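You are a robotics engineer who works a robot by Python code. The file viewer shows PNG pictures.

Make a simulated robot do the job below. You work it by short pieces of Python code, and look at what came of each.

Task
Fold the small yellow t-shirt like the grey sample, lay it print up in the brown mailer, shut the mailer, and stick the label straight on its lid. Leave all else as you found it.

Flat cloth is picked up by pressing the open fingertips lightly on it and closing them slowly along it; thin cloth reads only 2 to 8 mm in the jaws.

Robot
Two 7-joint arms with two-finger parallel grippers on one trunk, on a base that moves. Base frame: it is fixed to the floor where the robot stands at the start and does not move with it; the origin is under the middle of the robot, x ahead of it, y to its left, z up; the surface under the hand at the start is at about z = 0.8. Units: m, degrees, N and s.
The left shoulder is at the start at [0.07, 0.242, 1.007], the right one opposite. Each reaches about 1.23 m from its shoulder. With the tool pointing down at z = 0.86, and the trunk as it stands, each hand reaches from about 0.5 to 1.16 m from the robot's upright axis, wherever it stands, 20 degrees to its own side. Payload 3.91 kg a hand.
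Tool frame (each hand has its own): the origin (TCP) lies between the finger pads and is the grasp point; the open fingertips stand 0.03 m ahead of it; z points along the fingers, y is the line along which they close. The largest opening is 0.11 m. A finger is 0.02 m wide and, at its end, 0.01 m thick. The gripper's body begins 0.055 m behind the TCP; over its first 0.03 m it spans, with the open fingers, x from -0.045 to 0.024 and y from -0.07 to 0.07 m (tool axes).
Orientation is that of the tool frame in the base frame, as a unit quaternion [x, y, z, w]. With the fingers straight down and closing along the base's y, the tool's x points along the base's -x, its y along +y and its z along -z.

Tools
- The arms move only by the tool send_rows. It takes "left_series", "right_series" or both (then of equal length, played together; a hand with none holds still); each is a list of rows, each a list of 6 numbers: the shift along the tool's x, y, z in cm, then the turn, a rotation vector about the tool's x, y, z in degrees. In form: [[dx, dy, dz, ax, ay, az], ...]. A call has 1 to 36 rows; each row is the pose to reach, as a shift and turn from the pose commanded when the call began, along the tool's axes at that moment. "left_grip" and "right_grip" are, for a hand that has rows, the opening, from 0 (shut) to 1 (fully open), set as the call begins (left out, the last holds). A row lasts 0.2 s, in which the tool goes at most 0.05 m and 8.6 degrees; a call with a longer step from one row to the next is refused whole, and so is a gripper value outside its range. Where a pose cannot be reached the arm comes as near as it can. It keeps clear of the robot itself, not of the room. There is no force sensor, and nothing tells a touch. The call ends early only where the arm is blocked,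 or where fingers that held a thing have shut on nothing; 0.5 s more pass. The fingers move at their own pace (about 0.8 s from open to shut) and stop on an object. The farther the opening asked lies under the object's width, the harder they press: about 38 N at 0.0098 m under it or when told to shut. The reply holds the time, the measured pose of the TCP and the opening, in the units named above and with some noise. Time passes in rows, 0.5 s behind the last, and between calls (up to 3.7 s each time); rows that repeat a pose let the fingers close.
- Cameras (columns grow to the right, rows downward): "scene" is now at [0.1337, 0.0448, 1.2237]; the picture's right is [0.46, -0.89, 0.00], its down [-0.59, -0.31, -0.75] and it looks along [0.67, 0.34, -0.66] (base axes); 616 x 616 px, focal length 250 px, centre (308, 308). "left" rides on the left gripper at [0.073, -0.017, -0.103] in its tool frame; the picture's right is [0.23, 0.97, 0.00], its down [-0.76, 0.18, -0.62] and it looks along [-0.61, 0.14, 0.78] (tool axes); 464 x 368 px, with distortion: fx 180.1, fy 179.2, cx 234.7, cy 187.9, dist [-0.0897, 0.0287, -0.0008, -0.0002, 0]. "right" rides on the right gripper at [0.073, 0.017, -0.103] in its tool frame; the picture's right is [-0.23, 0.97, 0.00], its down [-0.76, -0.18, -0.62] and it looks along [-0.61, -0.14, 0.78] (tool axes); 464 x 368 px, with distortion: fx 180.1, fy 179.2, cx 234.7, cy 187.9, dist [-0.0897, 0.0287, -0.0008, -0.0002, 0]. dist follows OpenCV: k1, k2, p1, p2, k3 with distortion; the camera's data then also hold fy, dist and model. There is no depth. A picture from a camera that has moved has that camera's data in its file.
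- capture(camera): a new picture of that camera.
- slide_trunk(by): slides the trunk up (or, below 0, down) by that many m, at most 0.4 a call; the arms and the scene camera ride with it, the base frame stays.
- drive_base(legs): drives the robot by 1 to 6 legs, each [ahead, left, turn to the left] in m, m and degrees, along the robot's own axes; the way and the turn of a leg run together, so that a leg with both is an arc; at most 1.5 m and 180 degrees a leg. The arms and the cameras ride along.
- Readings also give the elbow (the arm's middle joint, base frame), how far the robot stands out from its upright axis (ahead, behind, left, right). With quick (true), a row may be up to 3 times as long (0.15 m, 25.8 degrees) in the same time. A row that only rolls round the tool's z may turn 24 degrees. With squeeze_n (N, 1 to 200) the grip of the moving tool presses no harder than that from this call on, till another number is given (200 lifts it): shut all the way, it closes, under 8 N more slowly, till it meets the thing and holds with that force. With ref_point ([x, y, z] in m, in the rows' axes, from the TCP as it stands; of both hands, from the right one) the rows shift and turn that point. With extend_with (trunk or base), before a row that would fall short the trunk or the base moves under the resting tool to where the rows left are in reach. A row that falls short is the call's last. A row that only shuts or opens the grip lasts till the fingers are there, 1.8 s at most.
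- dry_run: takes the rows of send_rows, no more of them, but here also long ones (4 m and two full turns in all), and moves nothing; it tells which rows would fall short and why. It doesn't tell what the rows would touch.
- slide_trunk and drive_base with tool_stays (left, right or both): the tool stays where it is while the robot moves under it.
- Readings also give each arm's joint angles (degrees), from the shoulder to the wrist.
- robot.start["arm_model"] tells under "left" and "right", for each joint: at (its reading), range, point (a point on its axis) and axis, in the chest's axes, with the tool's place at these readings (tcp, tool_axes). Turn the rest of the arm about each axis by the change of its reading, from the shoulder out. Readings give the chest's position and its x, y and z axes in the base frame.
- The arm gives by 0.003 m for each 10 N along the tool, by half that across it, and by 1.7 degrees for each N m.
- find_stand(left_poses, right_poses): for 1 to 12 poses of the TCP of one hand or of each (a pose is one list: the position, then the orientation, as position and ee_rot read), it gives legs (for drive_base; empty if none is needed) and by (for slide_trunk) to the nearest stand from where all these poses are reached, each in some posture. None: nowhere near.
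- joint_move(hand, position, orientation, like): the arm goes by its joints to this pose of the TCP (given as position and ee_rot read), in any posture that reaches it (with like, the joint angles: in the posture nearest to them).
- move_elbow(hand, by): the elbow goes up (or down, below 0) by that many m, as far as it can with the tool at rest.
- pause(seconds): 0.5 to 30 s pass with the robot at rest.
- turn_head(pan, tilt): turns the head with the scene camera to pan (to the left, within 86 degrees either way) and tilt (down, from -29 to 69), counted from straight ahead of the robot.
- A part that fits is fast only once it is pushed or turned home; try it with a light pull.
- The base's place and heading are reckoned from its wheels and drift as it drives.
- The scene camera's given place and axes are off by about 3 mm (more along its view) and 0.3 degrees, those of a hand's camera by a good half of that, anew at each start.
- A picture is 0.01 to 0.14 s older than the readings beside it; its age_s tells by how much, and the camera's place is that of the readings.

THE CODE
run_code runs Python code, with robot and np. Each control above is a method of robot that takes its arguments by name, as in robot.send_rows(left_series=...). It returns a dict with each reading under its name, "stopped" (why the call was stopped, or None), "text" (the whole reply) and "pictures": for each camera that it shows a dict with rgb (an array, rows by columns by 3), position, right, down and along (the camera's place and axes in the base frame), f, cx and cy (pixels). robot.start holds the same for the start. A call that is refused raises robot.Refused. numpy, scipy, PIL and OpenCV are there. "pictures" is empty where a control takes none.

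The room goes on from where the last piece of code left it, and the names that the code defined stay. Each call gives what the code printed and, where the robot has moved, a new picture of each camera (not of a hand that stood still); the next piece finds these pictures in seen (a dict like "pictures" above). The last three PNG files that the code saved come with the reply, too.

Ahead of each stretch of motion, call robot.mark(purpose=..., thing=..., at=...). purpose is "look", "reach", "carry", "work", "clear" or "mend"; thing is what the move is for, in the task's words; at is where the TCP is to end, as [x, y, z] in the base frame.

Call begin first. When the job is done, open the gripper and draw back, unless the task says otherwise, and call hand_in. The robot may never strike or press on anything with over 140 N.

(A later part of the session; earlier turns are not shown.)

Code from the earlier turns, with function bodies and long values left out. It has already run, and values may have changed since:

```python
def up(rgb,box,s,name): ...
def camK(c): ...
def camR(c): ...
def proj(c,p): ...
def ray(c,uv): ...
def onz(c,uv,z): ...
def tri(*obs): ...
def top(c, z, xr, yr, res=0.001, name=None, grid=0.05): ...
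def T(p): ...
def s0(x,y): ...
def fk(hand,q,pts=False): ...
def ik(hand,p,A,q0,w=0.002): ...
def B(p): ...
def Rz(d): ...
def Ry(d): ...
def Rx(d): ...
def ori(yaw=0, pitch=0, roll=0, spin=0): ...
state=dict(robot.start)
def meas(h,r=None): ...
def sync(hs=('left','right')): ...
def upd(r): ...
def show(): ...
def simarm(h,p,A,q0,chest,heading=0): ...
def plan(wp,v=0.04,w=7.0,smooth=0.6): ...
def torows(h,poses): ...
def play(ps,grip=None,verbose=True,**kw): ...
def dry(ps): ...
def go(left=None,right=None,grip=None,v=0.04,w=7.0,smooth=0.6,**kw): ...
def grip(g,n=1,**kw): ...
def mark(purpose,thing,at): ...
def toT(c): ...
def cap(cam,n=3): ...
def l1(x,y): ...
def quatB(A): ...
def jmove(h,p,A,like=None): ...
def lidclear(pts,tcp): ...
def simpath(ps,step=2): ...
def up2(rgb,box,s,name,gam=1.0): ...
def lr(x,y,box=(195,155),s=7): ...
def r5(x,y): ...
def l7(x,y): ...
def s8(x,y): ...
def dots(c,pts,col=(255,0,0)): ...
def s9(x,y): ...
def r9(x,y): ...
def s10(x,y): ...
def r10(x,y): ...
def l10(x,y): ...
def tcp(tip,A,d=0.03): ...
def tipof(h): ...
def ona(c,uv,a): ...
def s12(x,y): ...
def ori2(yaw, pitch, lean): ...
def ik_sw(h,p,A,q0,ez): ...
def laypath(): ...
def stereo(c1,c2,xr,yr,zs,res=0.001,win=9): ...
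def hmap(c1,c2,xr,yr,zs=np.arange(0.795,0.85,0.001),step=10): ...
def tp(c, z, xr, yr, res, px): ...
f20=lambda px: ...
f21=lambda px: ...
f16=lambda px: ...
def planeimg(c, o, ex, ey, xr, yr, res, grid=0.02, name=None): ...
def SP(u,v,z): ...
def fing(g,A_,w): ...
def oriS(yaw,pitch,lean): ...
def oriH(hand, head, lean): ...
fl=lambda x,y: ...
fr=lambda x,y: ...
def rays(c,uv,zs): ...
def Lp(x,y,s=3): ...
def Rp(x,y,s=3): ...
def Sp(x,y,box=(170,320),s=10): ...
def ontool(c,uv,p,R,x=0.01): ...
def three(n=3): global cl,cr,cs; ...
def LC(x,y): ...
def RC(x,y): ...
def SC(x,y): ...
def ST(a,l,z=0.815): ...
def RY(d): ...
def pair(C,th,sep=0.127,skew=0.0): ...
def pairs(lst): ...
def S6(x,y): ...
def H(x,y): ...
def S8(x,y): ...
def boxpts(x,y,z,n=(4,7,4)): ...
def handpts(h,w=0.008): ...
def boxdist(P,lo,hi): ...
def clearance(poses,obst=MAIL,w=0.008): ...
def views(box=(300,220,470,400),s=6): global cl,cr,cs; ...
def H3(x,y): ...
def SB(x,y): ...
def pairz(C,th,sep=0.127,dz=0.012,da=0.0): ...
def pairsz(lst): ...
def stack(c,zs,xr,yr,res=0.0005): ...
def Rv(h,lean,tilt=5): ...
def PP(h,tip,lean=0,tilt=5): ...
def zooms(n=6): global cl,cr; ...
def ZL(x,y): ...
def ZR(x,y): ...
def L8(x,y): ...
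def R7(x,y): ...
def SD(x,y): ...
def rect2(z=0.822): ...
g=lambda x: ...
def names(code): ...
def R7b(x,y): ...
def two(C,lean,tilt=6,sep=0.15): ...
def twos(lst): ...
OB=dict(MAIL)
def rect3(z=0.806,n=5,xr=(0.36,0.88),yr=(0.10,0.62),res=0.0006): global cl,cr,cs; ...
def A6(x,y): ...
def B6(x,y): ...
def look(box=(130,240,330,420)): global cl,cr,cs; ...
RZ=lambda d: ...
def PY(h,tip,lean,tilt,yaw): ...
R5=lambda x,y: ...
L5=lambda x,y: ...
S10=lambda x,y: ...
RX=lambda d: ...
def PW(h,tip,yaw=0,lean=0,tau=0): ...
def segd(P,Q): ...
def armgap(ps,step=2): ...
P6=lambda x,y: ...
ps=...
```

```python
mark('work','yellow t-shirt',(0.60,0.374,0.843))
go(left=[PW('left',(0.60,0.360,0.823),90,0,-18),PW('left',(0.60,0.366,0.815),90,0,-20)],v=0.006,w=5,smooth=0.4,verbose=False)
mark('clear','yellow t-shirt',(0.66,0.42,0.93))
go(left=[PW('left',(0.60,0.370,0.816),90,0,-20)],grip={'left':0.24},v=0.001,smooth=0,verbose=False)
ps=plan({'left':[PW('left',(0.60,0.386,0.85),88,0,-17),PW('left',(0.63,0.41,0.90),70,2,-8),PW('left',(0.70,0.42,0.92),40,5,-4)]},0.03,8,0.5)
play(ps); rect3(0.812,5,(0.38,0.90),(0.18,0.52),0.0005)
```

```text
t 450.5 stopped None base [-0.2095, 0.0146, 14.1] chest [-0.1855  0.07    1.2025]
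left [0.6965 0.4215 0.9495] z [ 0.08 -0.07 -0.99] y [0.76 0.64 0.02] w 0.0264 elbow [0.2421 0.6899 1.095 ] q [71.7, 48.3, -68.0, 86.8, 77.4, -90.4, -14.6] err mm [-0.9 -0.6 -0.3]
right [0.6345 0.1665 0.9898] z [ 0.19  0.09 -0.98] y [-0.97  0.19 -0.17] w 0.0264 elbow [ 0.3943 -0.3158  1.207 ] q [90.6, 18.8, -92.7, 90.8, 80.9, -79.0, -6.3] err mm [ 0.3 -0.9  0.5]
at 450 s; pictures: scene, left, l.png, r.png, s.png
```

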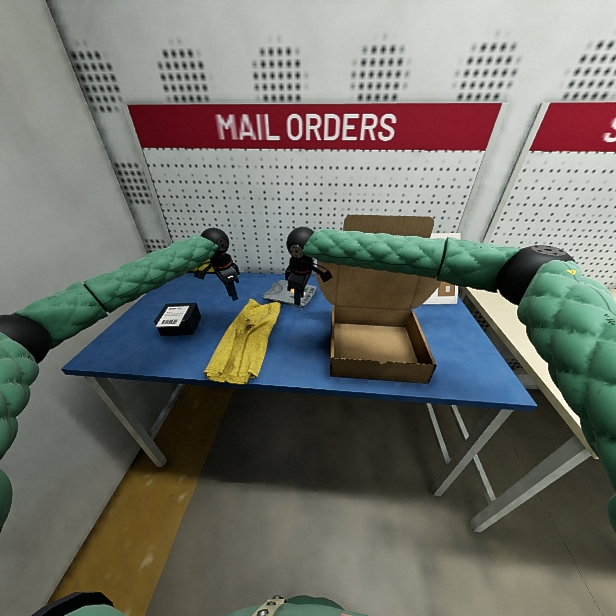

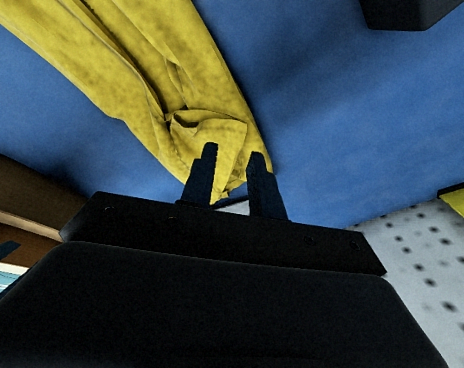

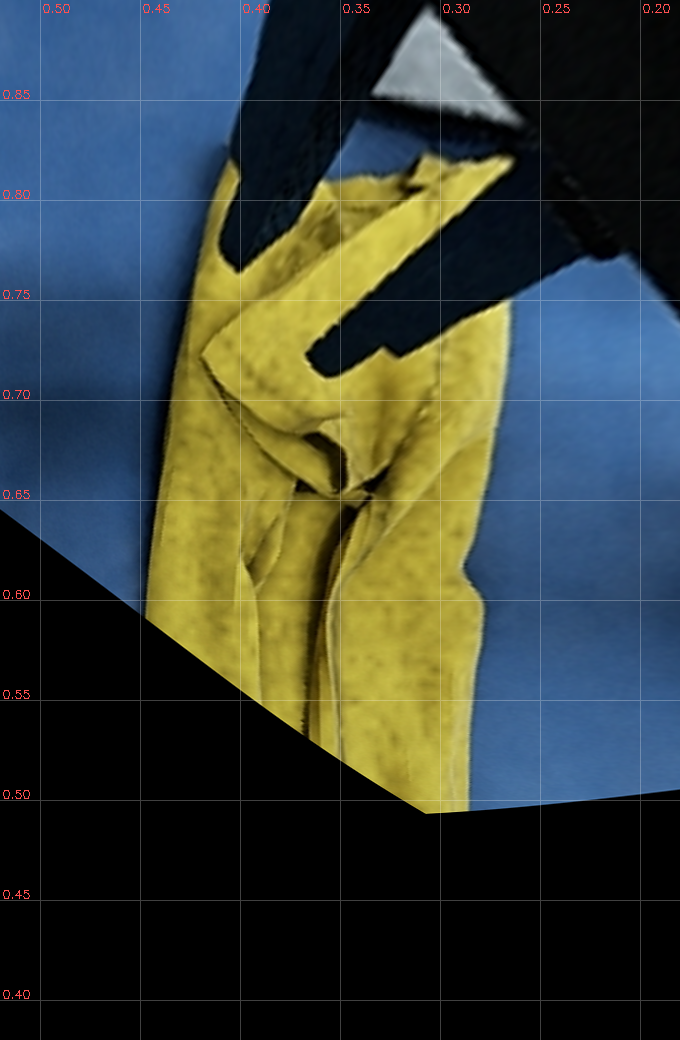

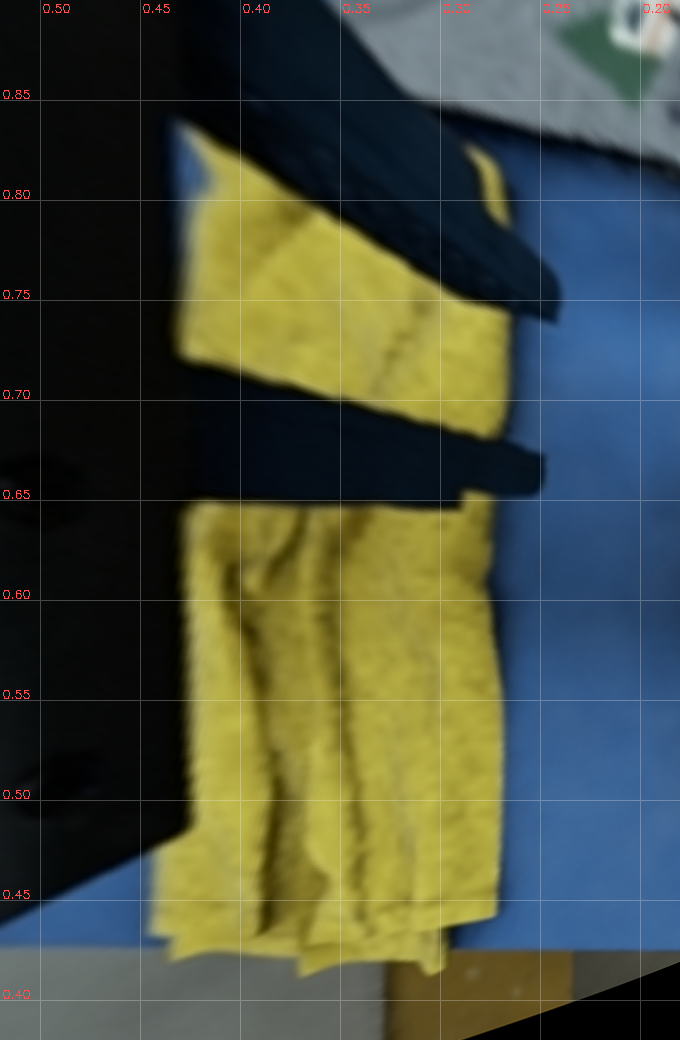

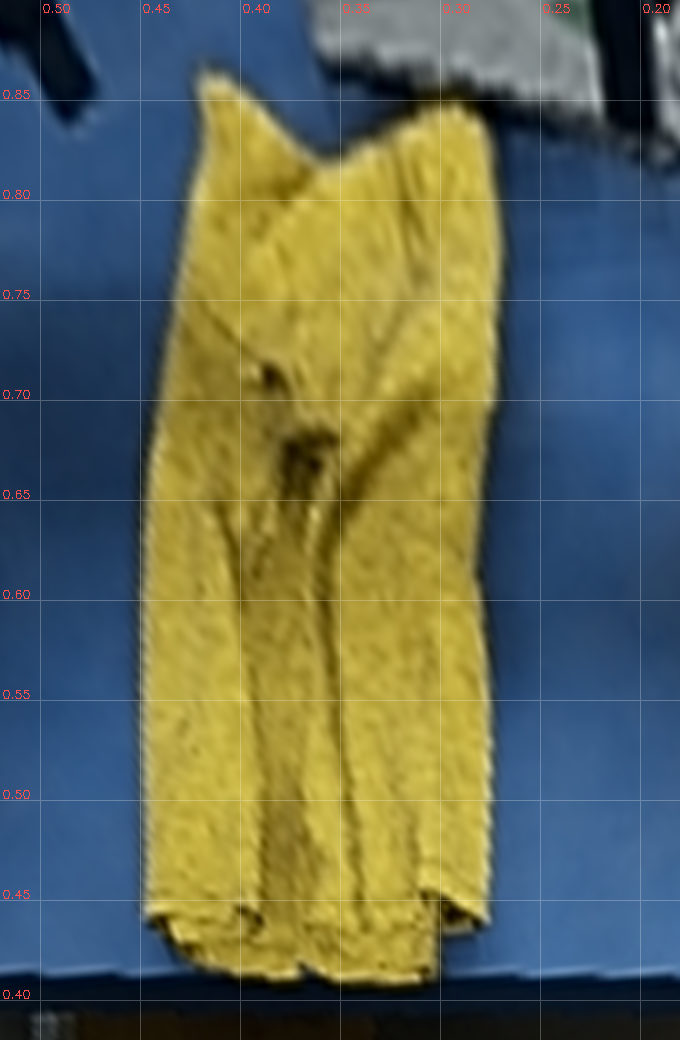

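```python
mark('reach','yellow t-shirt',(0.58,0.403,0.839))
go(left=[PW('left',(0.60,0.405,0.87),82,0,0),PW('left',(0.58,0.403,0.84),90,0,0),PW('left',(0.58,0.403,0.8085),90,0,0)],grip={'left':0.31},v=0.022,w=8,smooth=0.4)
zooms()
```

```text
t 453.0 stopped None base [-0.2095, 0.0146, 14.1] chest [-0.1862  0.0699  1.2015]
left [0.5793 0.4028 0.838 ] z [ 0. -0. -1.] y [ 0.  1. -0.] w 0.0343 elbow [0.1853 0.7226 1.048 ] q [61.7, 53.5, -69.7, 100.7, 72.8, -89.6, 44.1] err mm [-0.7 -0.2 -0.5]
right [0.6346 0.1664 0.9898] z [ 0.19  0.09 -0.98] y [-0.97  0.19 -0.17] w 0.0264 elbow [ 0.3943 -0.3158  1.206 ] q [90.6, 18.8, -92.6, 90.7, 81.0, -79.0, -6.4] err mm [ 0.3 -1.   0.5]
at 453 s; pictures: scene, left, l.png, r.png
```

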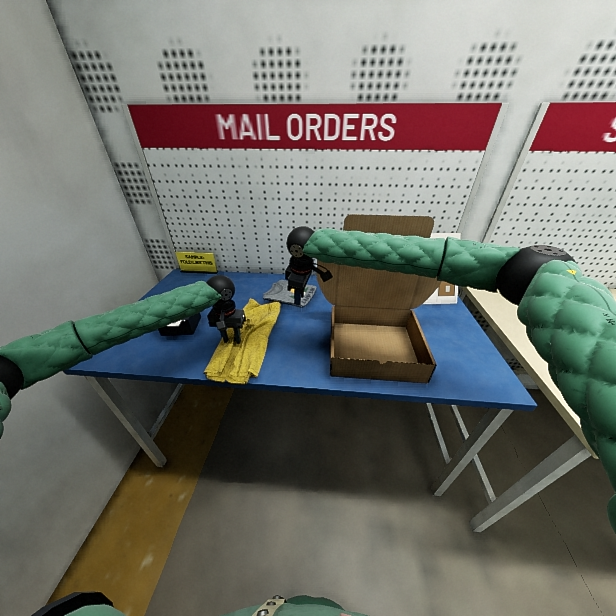

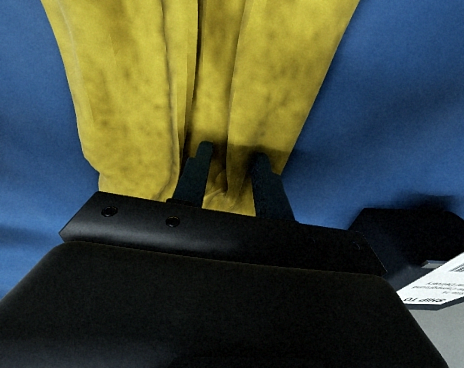

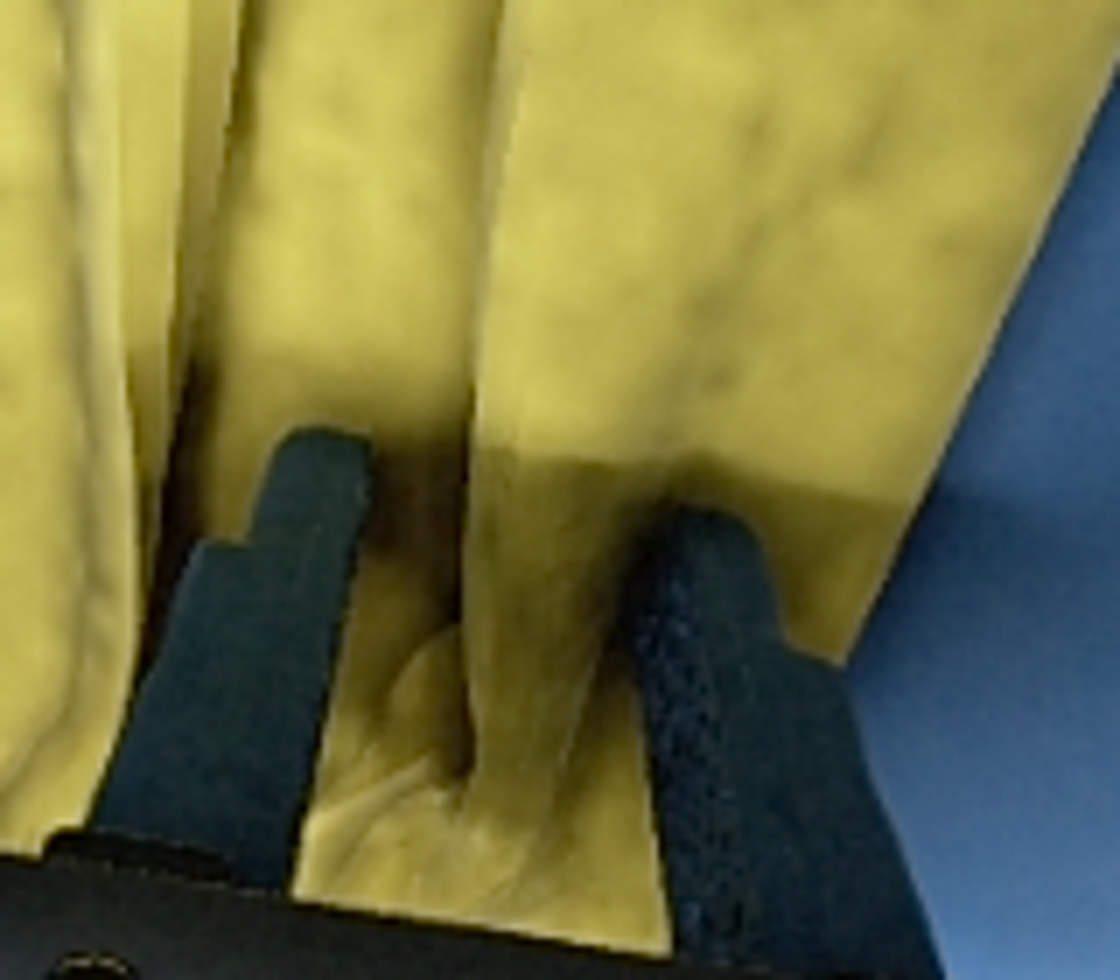

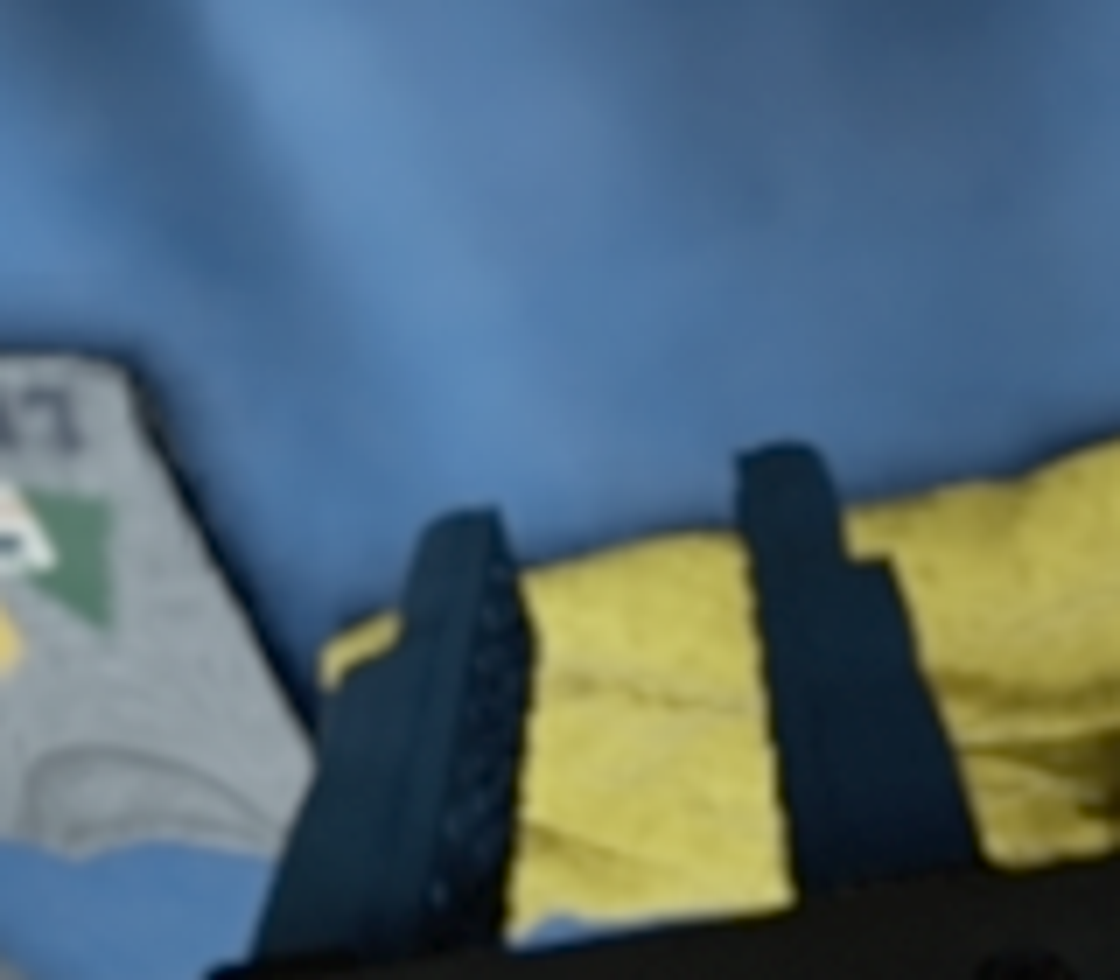

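```python
go(left=[PW('left',(0.58,0.408,0.8085),90,0,0)],grip={'left':0},v=0.001,smooth=0)
mark('work','yellow t-shirt',(0.58,0.368,0.853))
go(left=[PW('left',(0.58,0.402,0.826),90,0,4),PW('left',(0.58,0.373,0.825),90,0,10)],v=0.008,w=5,smooth=0.4)
rect3(0.812,5,(0.38,0.90),(0.18,0.52),0.0005)
```

```text
t 455.8 stopped None base [-0.2095, 0.0146, 14.1] chest [-0.1863  0.07    1.2015]
left [0.5793 0.4072 0.838 ] z [-0. -0. -1.] y [ 0.  1. -0.] w 0.0036 elbow [0.1836 0.7241 1.048 ] q [61.6, 53.8, -69.5, 100.5, 73.0, -89.7, 43.7] err mm [-0.7 -0.8 -0.5]
right [0.6346 0.1663 0.9898] z [ 0.19  0.09 -0.98] y [-0.97  0.19 -0.17] w 0.0264 elbow [ 0.3943 -0.3158  1.206 ] q [90.6, 18.8, -92.6, 90.6, 81.0, -79.0, -6.5] err mm [ 0.3 -1.1  0.5]
t 457.9 stopped None base [-0.2095, 0.0146, 14.1] chest [-0.1859  0.0695  1.2015]
left [0.5795 0.3674 0.8543] z [-0.    0.17 -0.98] y [0.   0.98 0.17] w 0.0036 elbow [0.2222 0.6928 1.051 ] q [65.0, 48.9, -72.8, 101.9, 66.8, -98.7, 49.7] err mm [-0.5 -0.4 -0.2]
right [0.6346 0.1665 0.9898] z [ 0.19  0.09 -0.98] y [-0.97  0.19 -0.17] w 0.0264 elbow [ 0.3946 -0.3148  1.206 ] q [90.6, 18.8, -92.6, 90.6, 81.0, -79.1, -6.4] err mm [ 0.4 -0.9  0.5]
at 458 s; pictures: scene, left, l.png, r.png, s.png
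```

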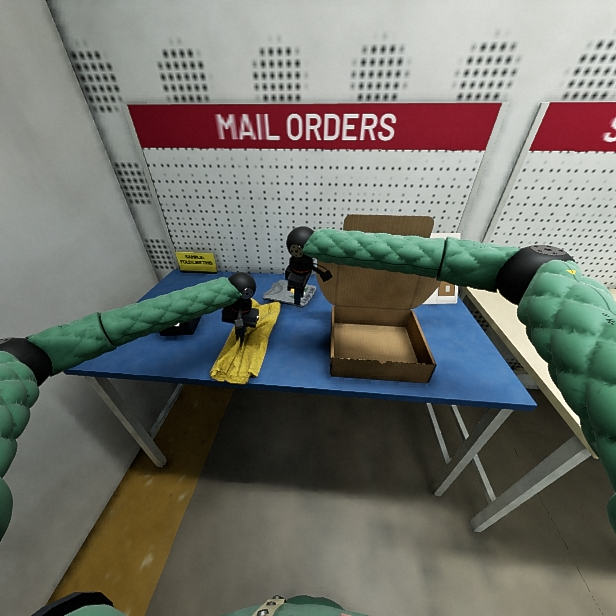

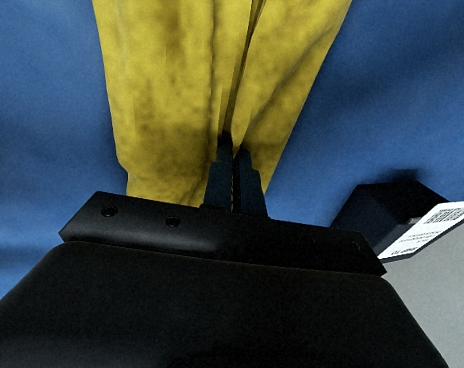

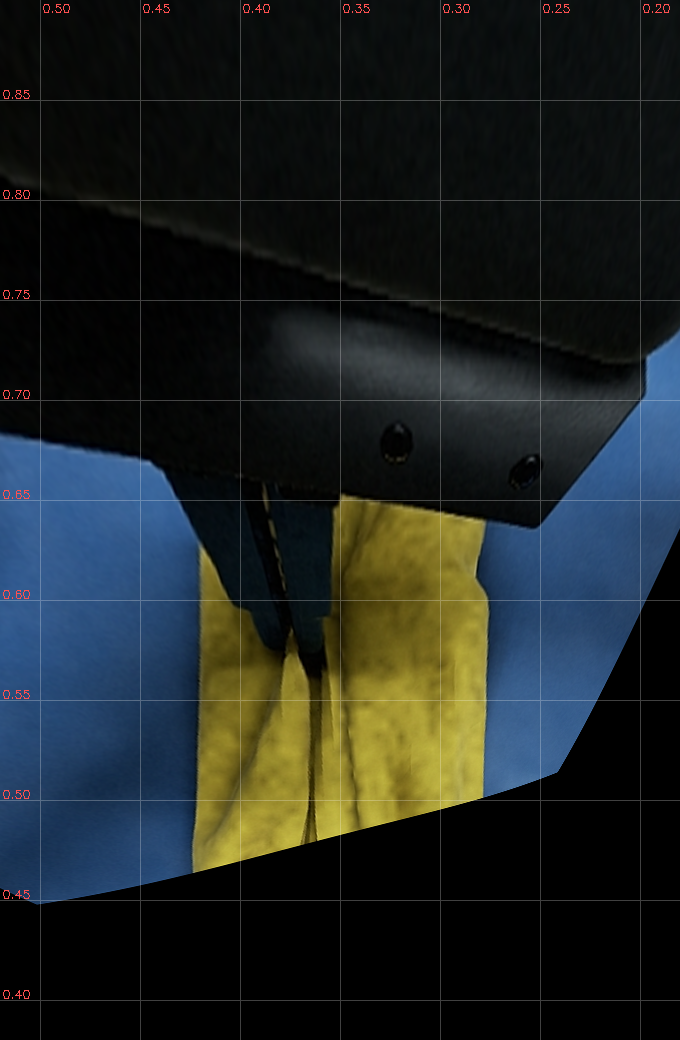

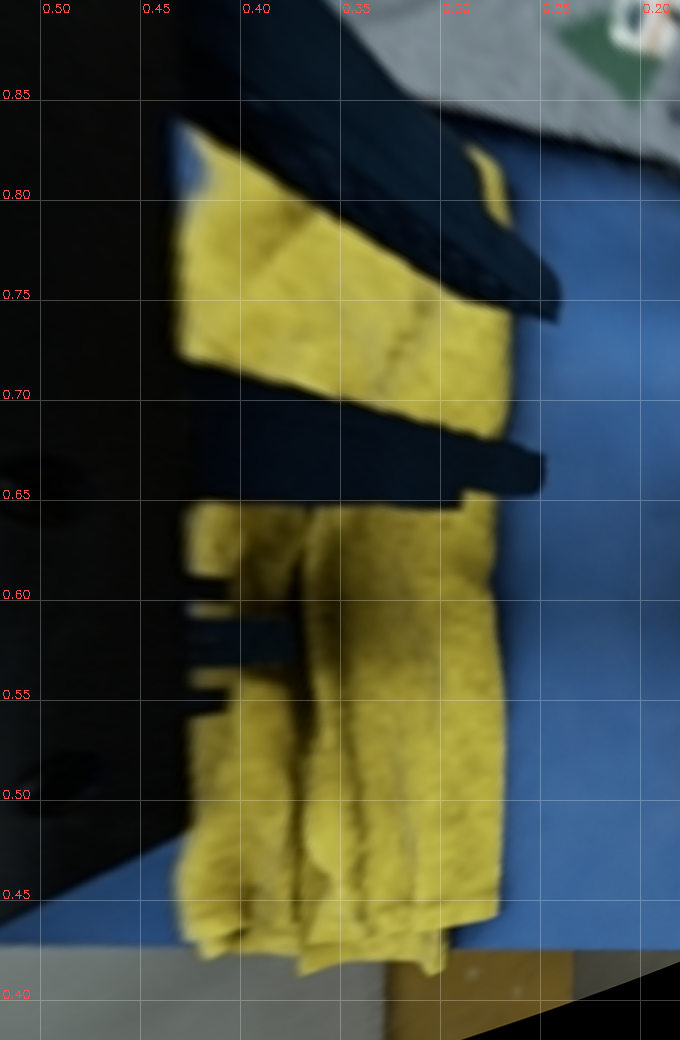

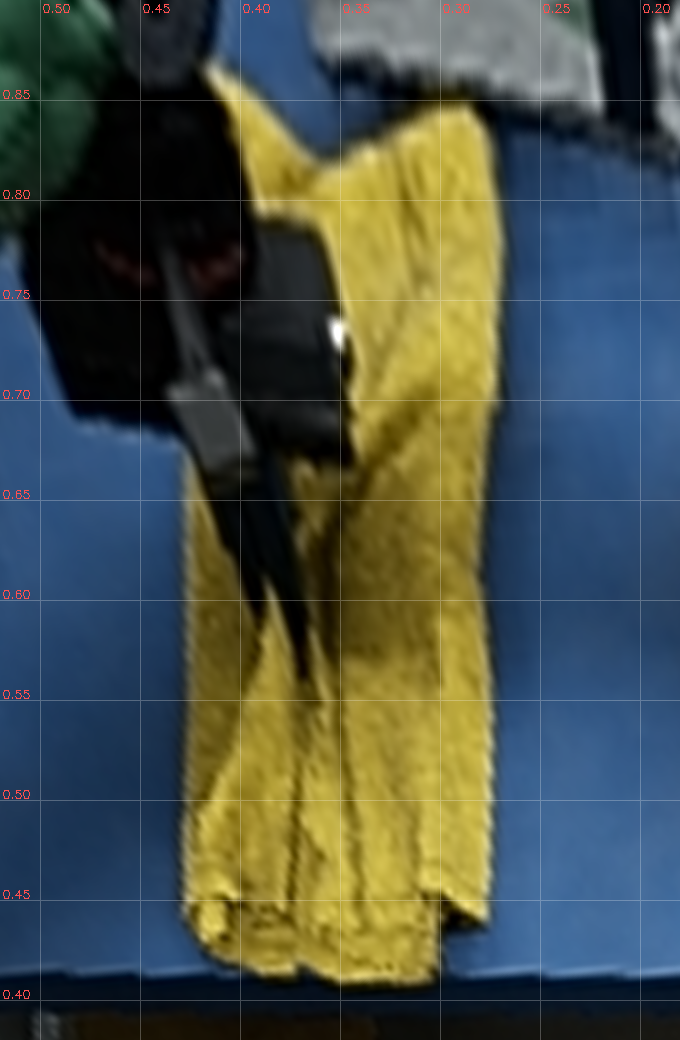

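```python
mark('work','yellow t-shirt',(0.58,0.372,0.846))
go(left=[PW('left',(0.58,0.378,0.816),90,0,12)],v=0.005,smooth=0.3,verbose=False)
mark('clear','yellow t-shirt',(0.58,0.365,0.89))
go(left=[PW('left',(0.58,0.376,0.817),90,0,12)],grip={'left':0.22},v=0.0005,smooth=0,verbose=False)
ps=plan({'left':[PW('left',(0.58,0.368,0.86),88,0,8),PW('left',(0.52,0.40,0.89),45,4,-3),PP('left',(0.432,0.405,0.87),6,10)],
 'right':[PW('right',(0.60,0.18,0.95),-8,10,6),PW('right',(0.52,0.22,0.91),-4,8,8),PP('right',(0.432,0.305,0.87),6,10)]},0.035,8,0.5)
clearance(ps,obst=OB); armgap(ps); r=dry(ps); print(r['text'][:100])
```

```text
left {'lid': (0.188, 'body2'), 'front': (0.248, 'body'), 'lwall': (0.231, 'body'), 'rwall': (0.516, 'body'), 'disp': (0.134, 'body')}
right {'lid': (0.045, 'body'), 'front': (0.133, 'cam'), 'lwall': (0.127, 'fingers'), 'rwall': (0.345, 'cam'), 'disp': (0.257, 'body')}
gap [0.171, 0.176, 0.183, 0.186, 0.175, 0.15, 0.125, 0.11, 0.11]
{'left': array([ 60.,  71., -70., 123.,  79., -76., -40.]), 'right': array([ 83.,  10., -96., 103.,  75., -75.,   5.])}
dry: 15 rows; every row is in reach
every row is in reach
at 465 s; pictures: scene, left
```

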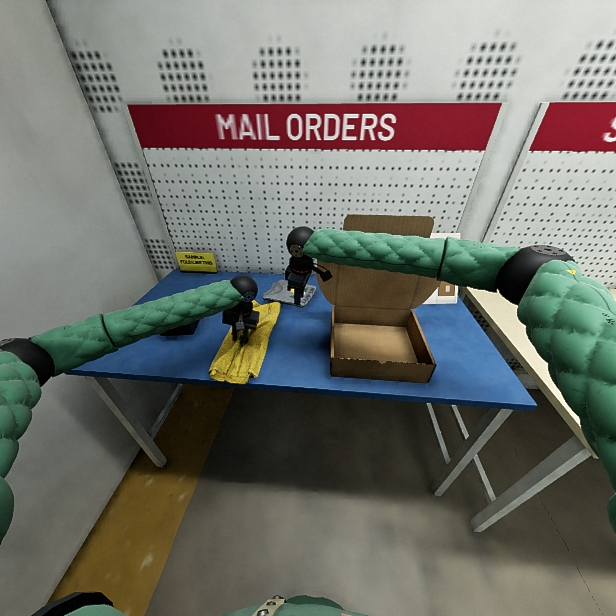

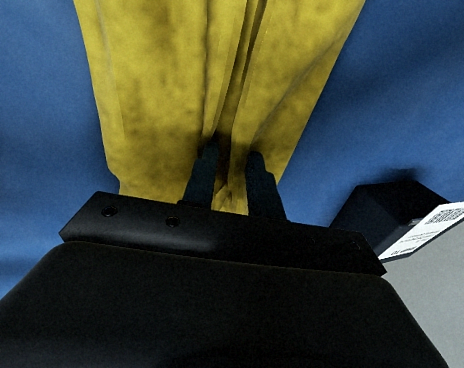

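```python
ps=plan({'left':[PW('left',(0.58,0.368,0.86),88,0,8),PW('left',(0.52,0.41,0.89),45,4,-5),PP('left',(0.435,0.41,0.87),6,14)],
 'right':[PW('right',(0.60,0.18,0.95),-8,10,6),PW('right',(0.52,0.22,0.91),-4,8,10),PP('right',(0.435,0.30,0.87),6,14)]},0.035,8,0.5)
mark('reach','yellow t-shirt',(0.432,0.417,0.899))
play(ps,grip={'left':0.45,'right':0.45}); rect3(0.81,5,(0.38,0.90),(0.20,0.50),0.0005)
```

```text
t 468.6 stopped None base [-0.2095, 0.0145, 14.0] chest [-0.1884  0.0716  1.2019]
left [0.4315 0.4167 0.8981] z [ 0.1  -0.24 -0.96] y [0.99 0.   0.1 ] w 0.0495 elbow [0.0502 0.813  1.112 ] q [59.0, 72.1, -68.3, 122.9, 82.4, -73.6, -42.3] err mm [-0.4 -0.6 -0.8]
right [0.4321 0.2917 0.899 ] z [ 0.1   0.24 -0.96] y [-0.99  0.   -0.11] w 0.0495 elbow [ 0.4017 -0.2568  1.131 ] q [82.7, 12.5, -94.9, 106.1, 73.5, -72.1, 4.9] err mm [ 0.2 -1.   0.1]
at 469 s; pictures: scene, right, left, l.png, r.png, s.png
```

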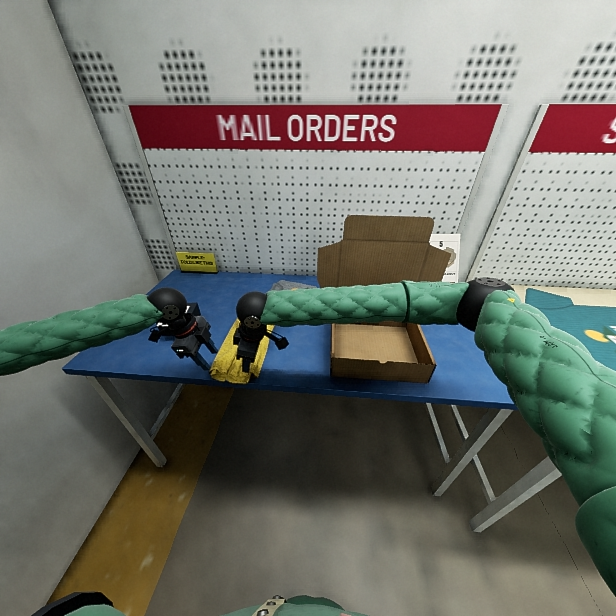

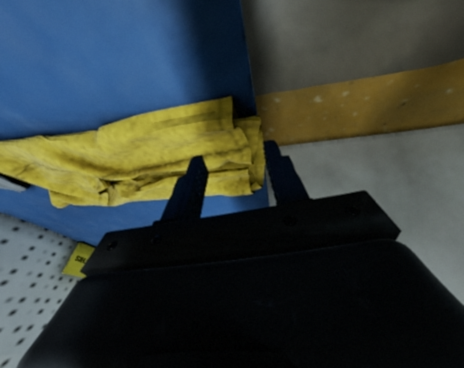

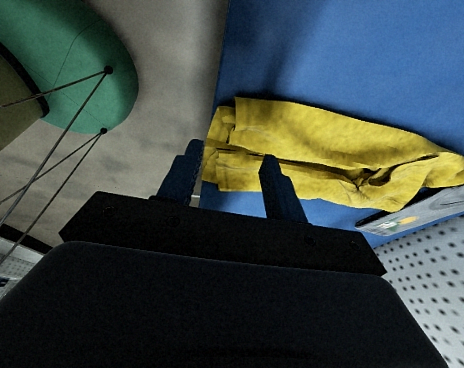

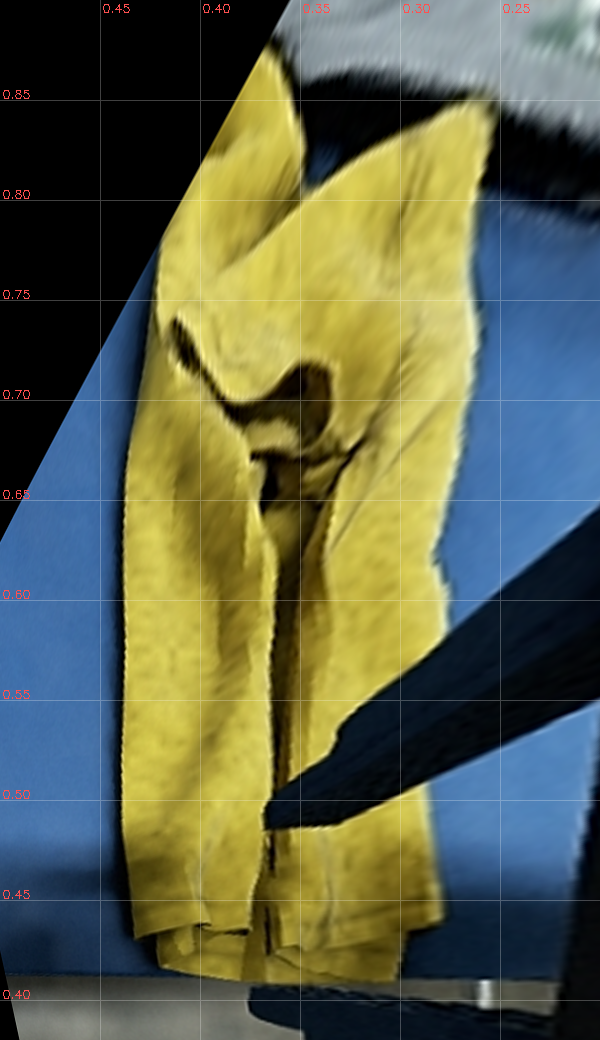

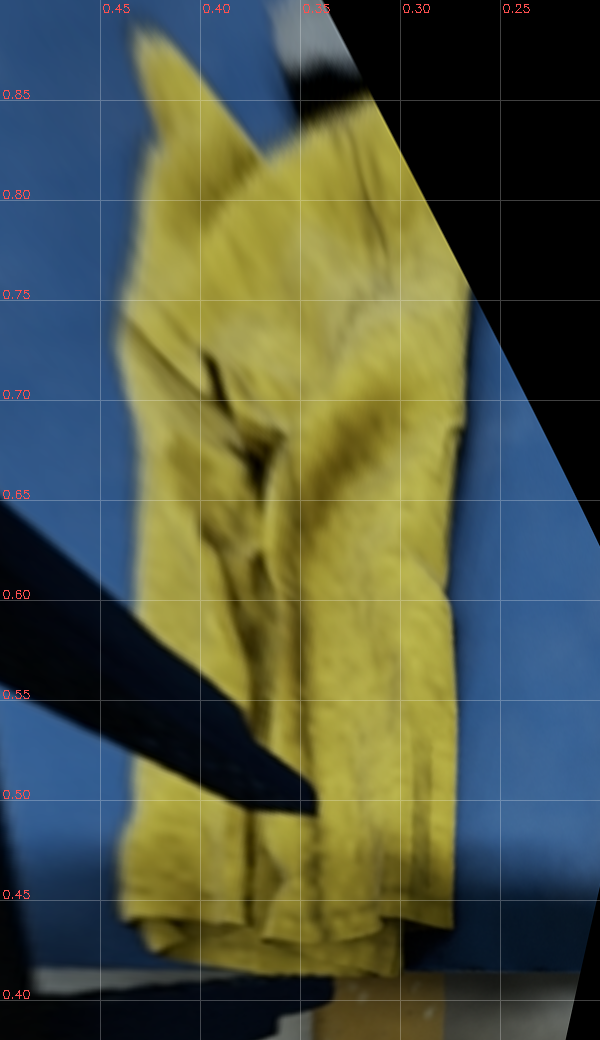

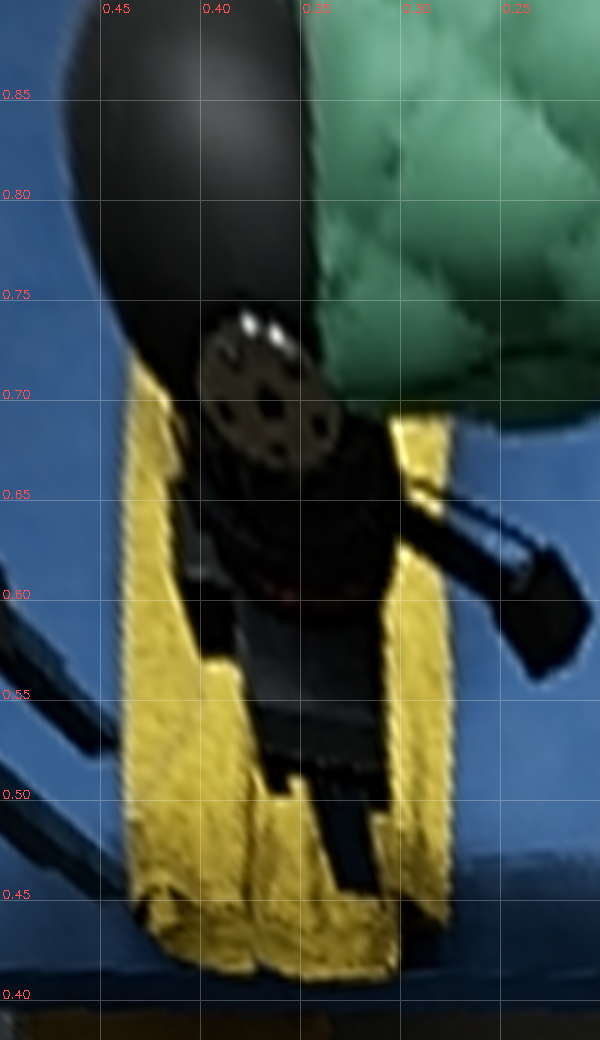

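```python
mark('reach','yellow t-shirt',(0.443,0.416,0.835))
go(left=[PP('left',(0.4315,0.411,0.8052),4,11)],right=[PP('right',(0.4315,0.312,0.8052),4,11)],grip={'left':0.48,'right':0.48},v=0.016,smooth=0.4)
zooms()
```

```text
t 470.3 stopped None base [-0.2095, 0.0145, 14.0] chest [-0.1885  0.0717  1.2022]
left [0.4286 0.4169 0.8345] z [ 0.07 -0.19 -0.98] y [1.   0.   0.07] w 0.0525 elbow [0.0606 0.8053 1.094 ] q [57.1, 70.1, -72.8, 120.7, 77.2, -72.2, -41.3] err mm [-0.9  0.2 -0.1]
right [0.4298 0.3058 0.8344] z [ 0.07  0.19 -0.98] y [-1.    0.   -0.07] w 0.0525 elbow [ 0.4003 -0.2297  1.102 ] q [79.8, 9.5, -98.3, 101.4, 72.5, -71.5, 4.3] err mm [ 0.4 -0.5 -0.2]
at 470 s; pictures: scene, right, left, l.png, r.png
```

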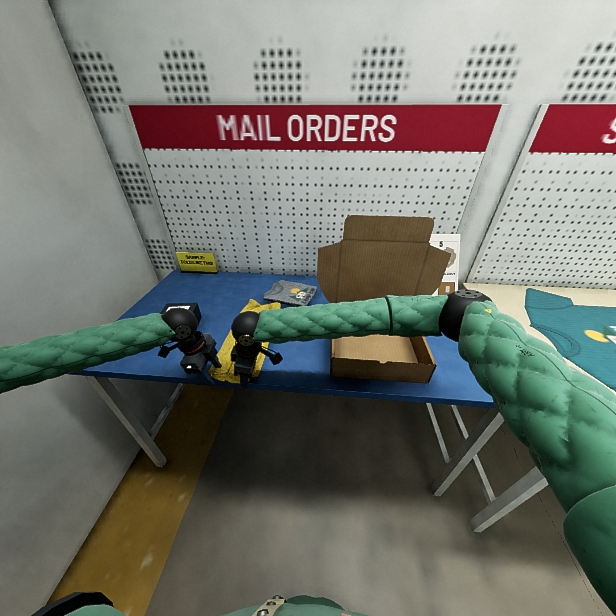

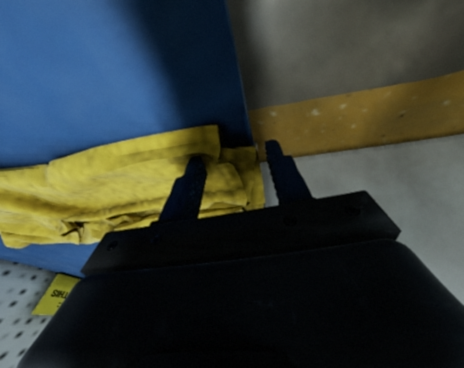

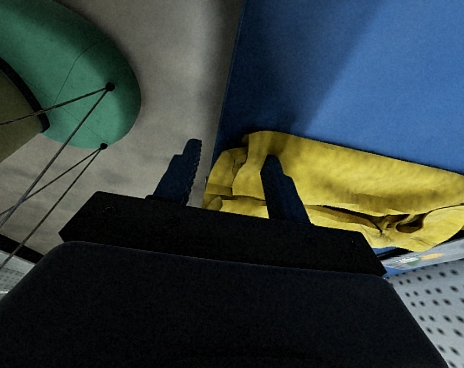

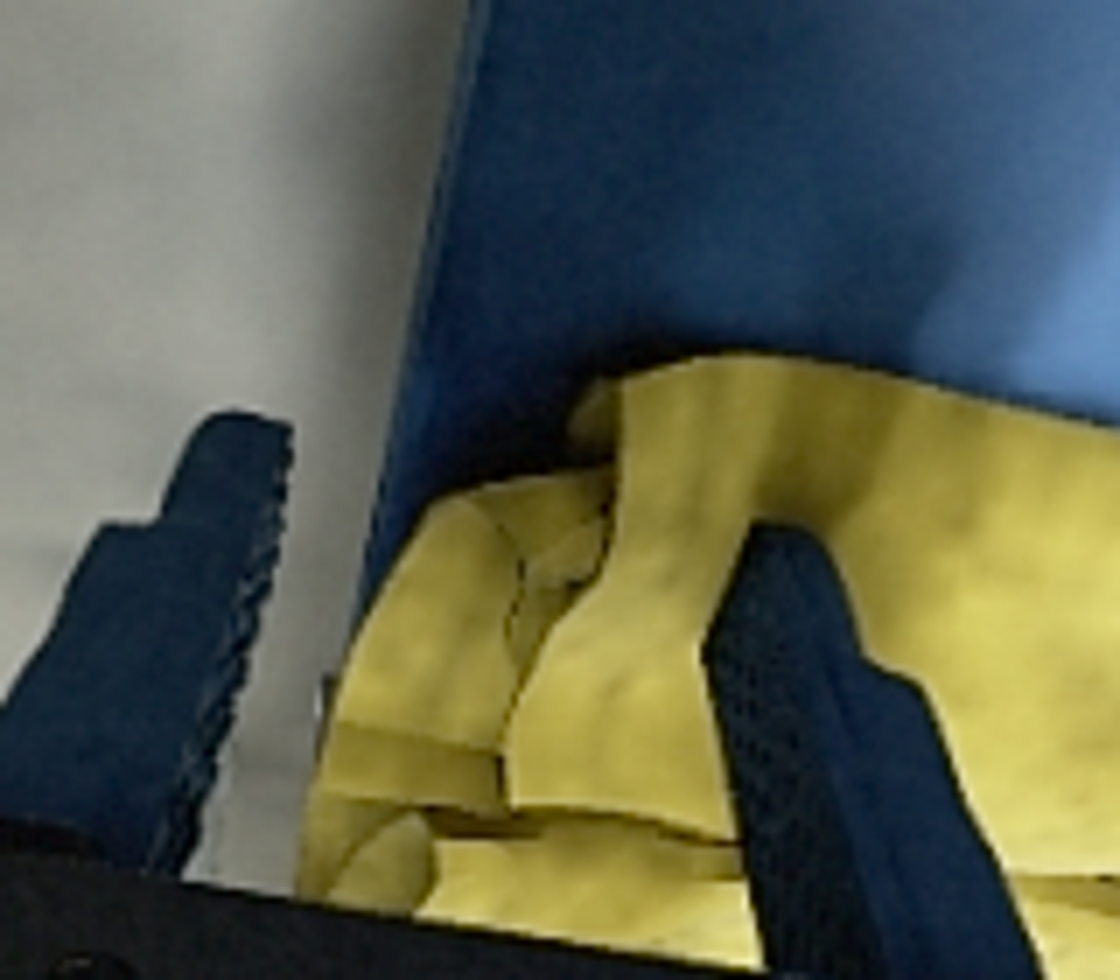

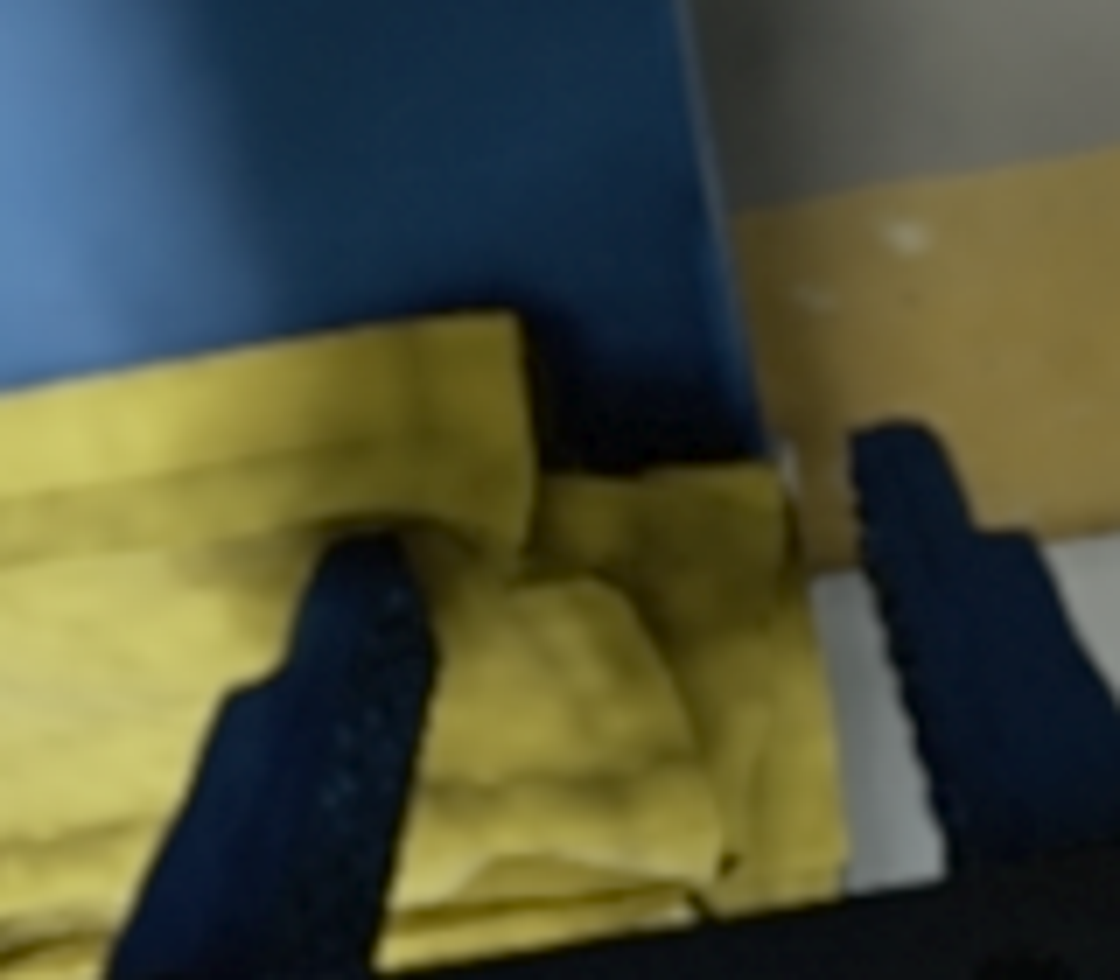

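```python
go(left=[PP('left',(0.448,0.411,0.8044),2,11)],right=[PP('right',(0.448,0.312,0.8044),2,11)],grip={'left':0,'right':0},v=0.002,smooth=0)
zooms()
```

```text
t 472.6 stopped None base [-0.2095, 0.0146, 14.1] chest [-0.1886  0.0712  1.2023]
left [0.4469 0.4164 0.8352] z [ 0.03 -0.2  -0.98] y [ 1.   -0.    0.03] w 0.0056 elbow [0.0771 0.797  1.088 ] q [58.0, 68.1, -72.5, 117.6, 79.7, -74.6, -42.8] err mm [-0.1 -0.4  1.4]
right [0.4473 0.3052 0.8352] z [ 0.03  0.19 -0.98] y [-1.   -0.   -0.03] w 0.0056 elbow [ 0.4006 -0.2287  1.099 ] q [79.4, 9.5, -97.3, 98.6, 75.6, -71.8, 0.9] err mm [ 0.4 -1.   1.4]
at 473 s; pictures: scene, right, left, l.png, r.png
```

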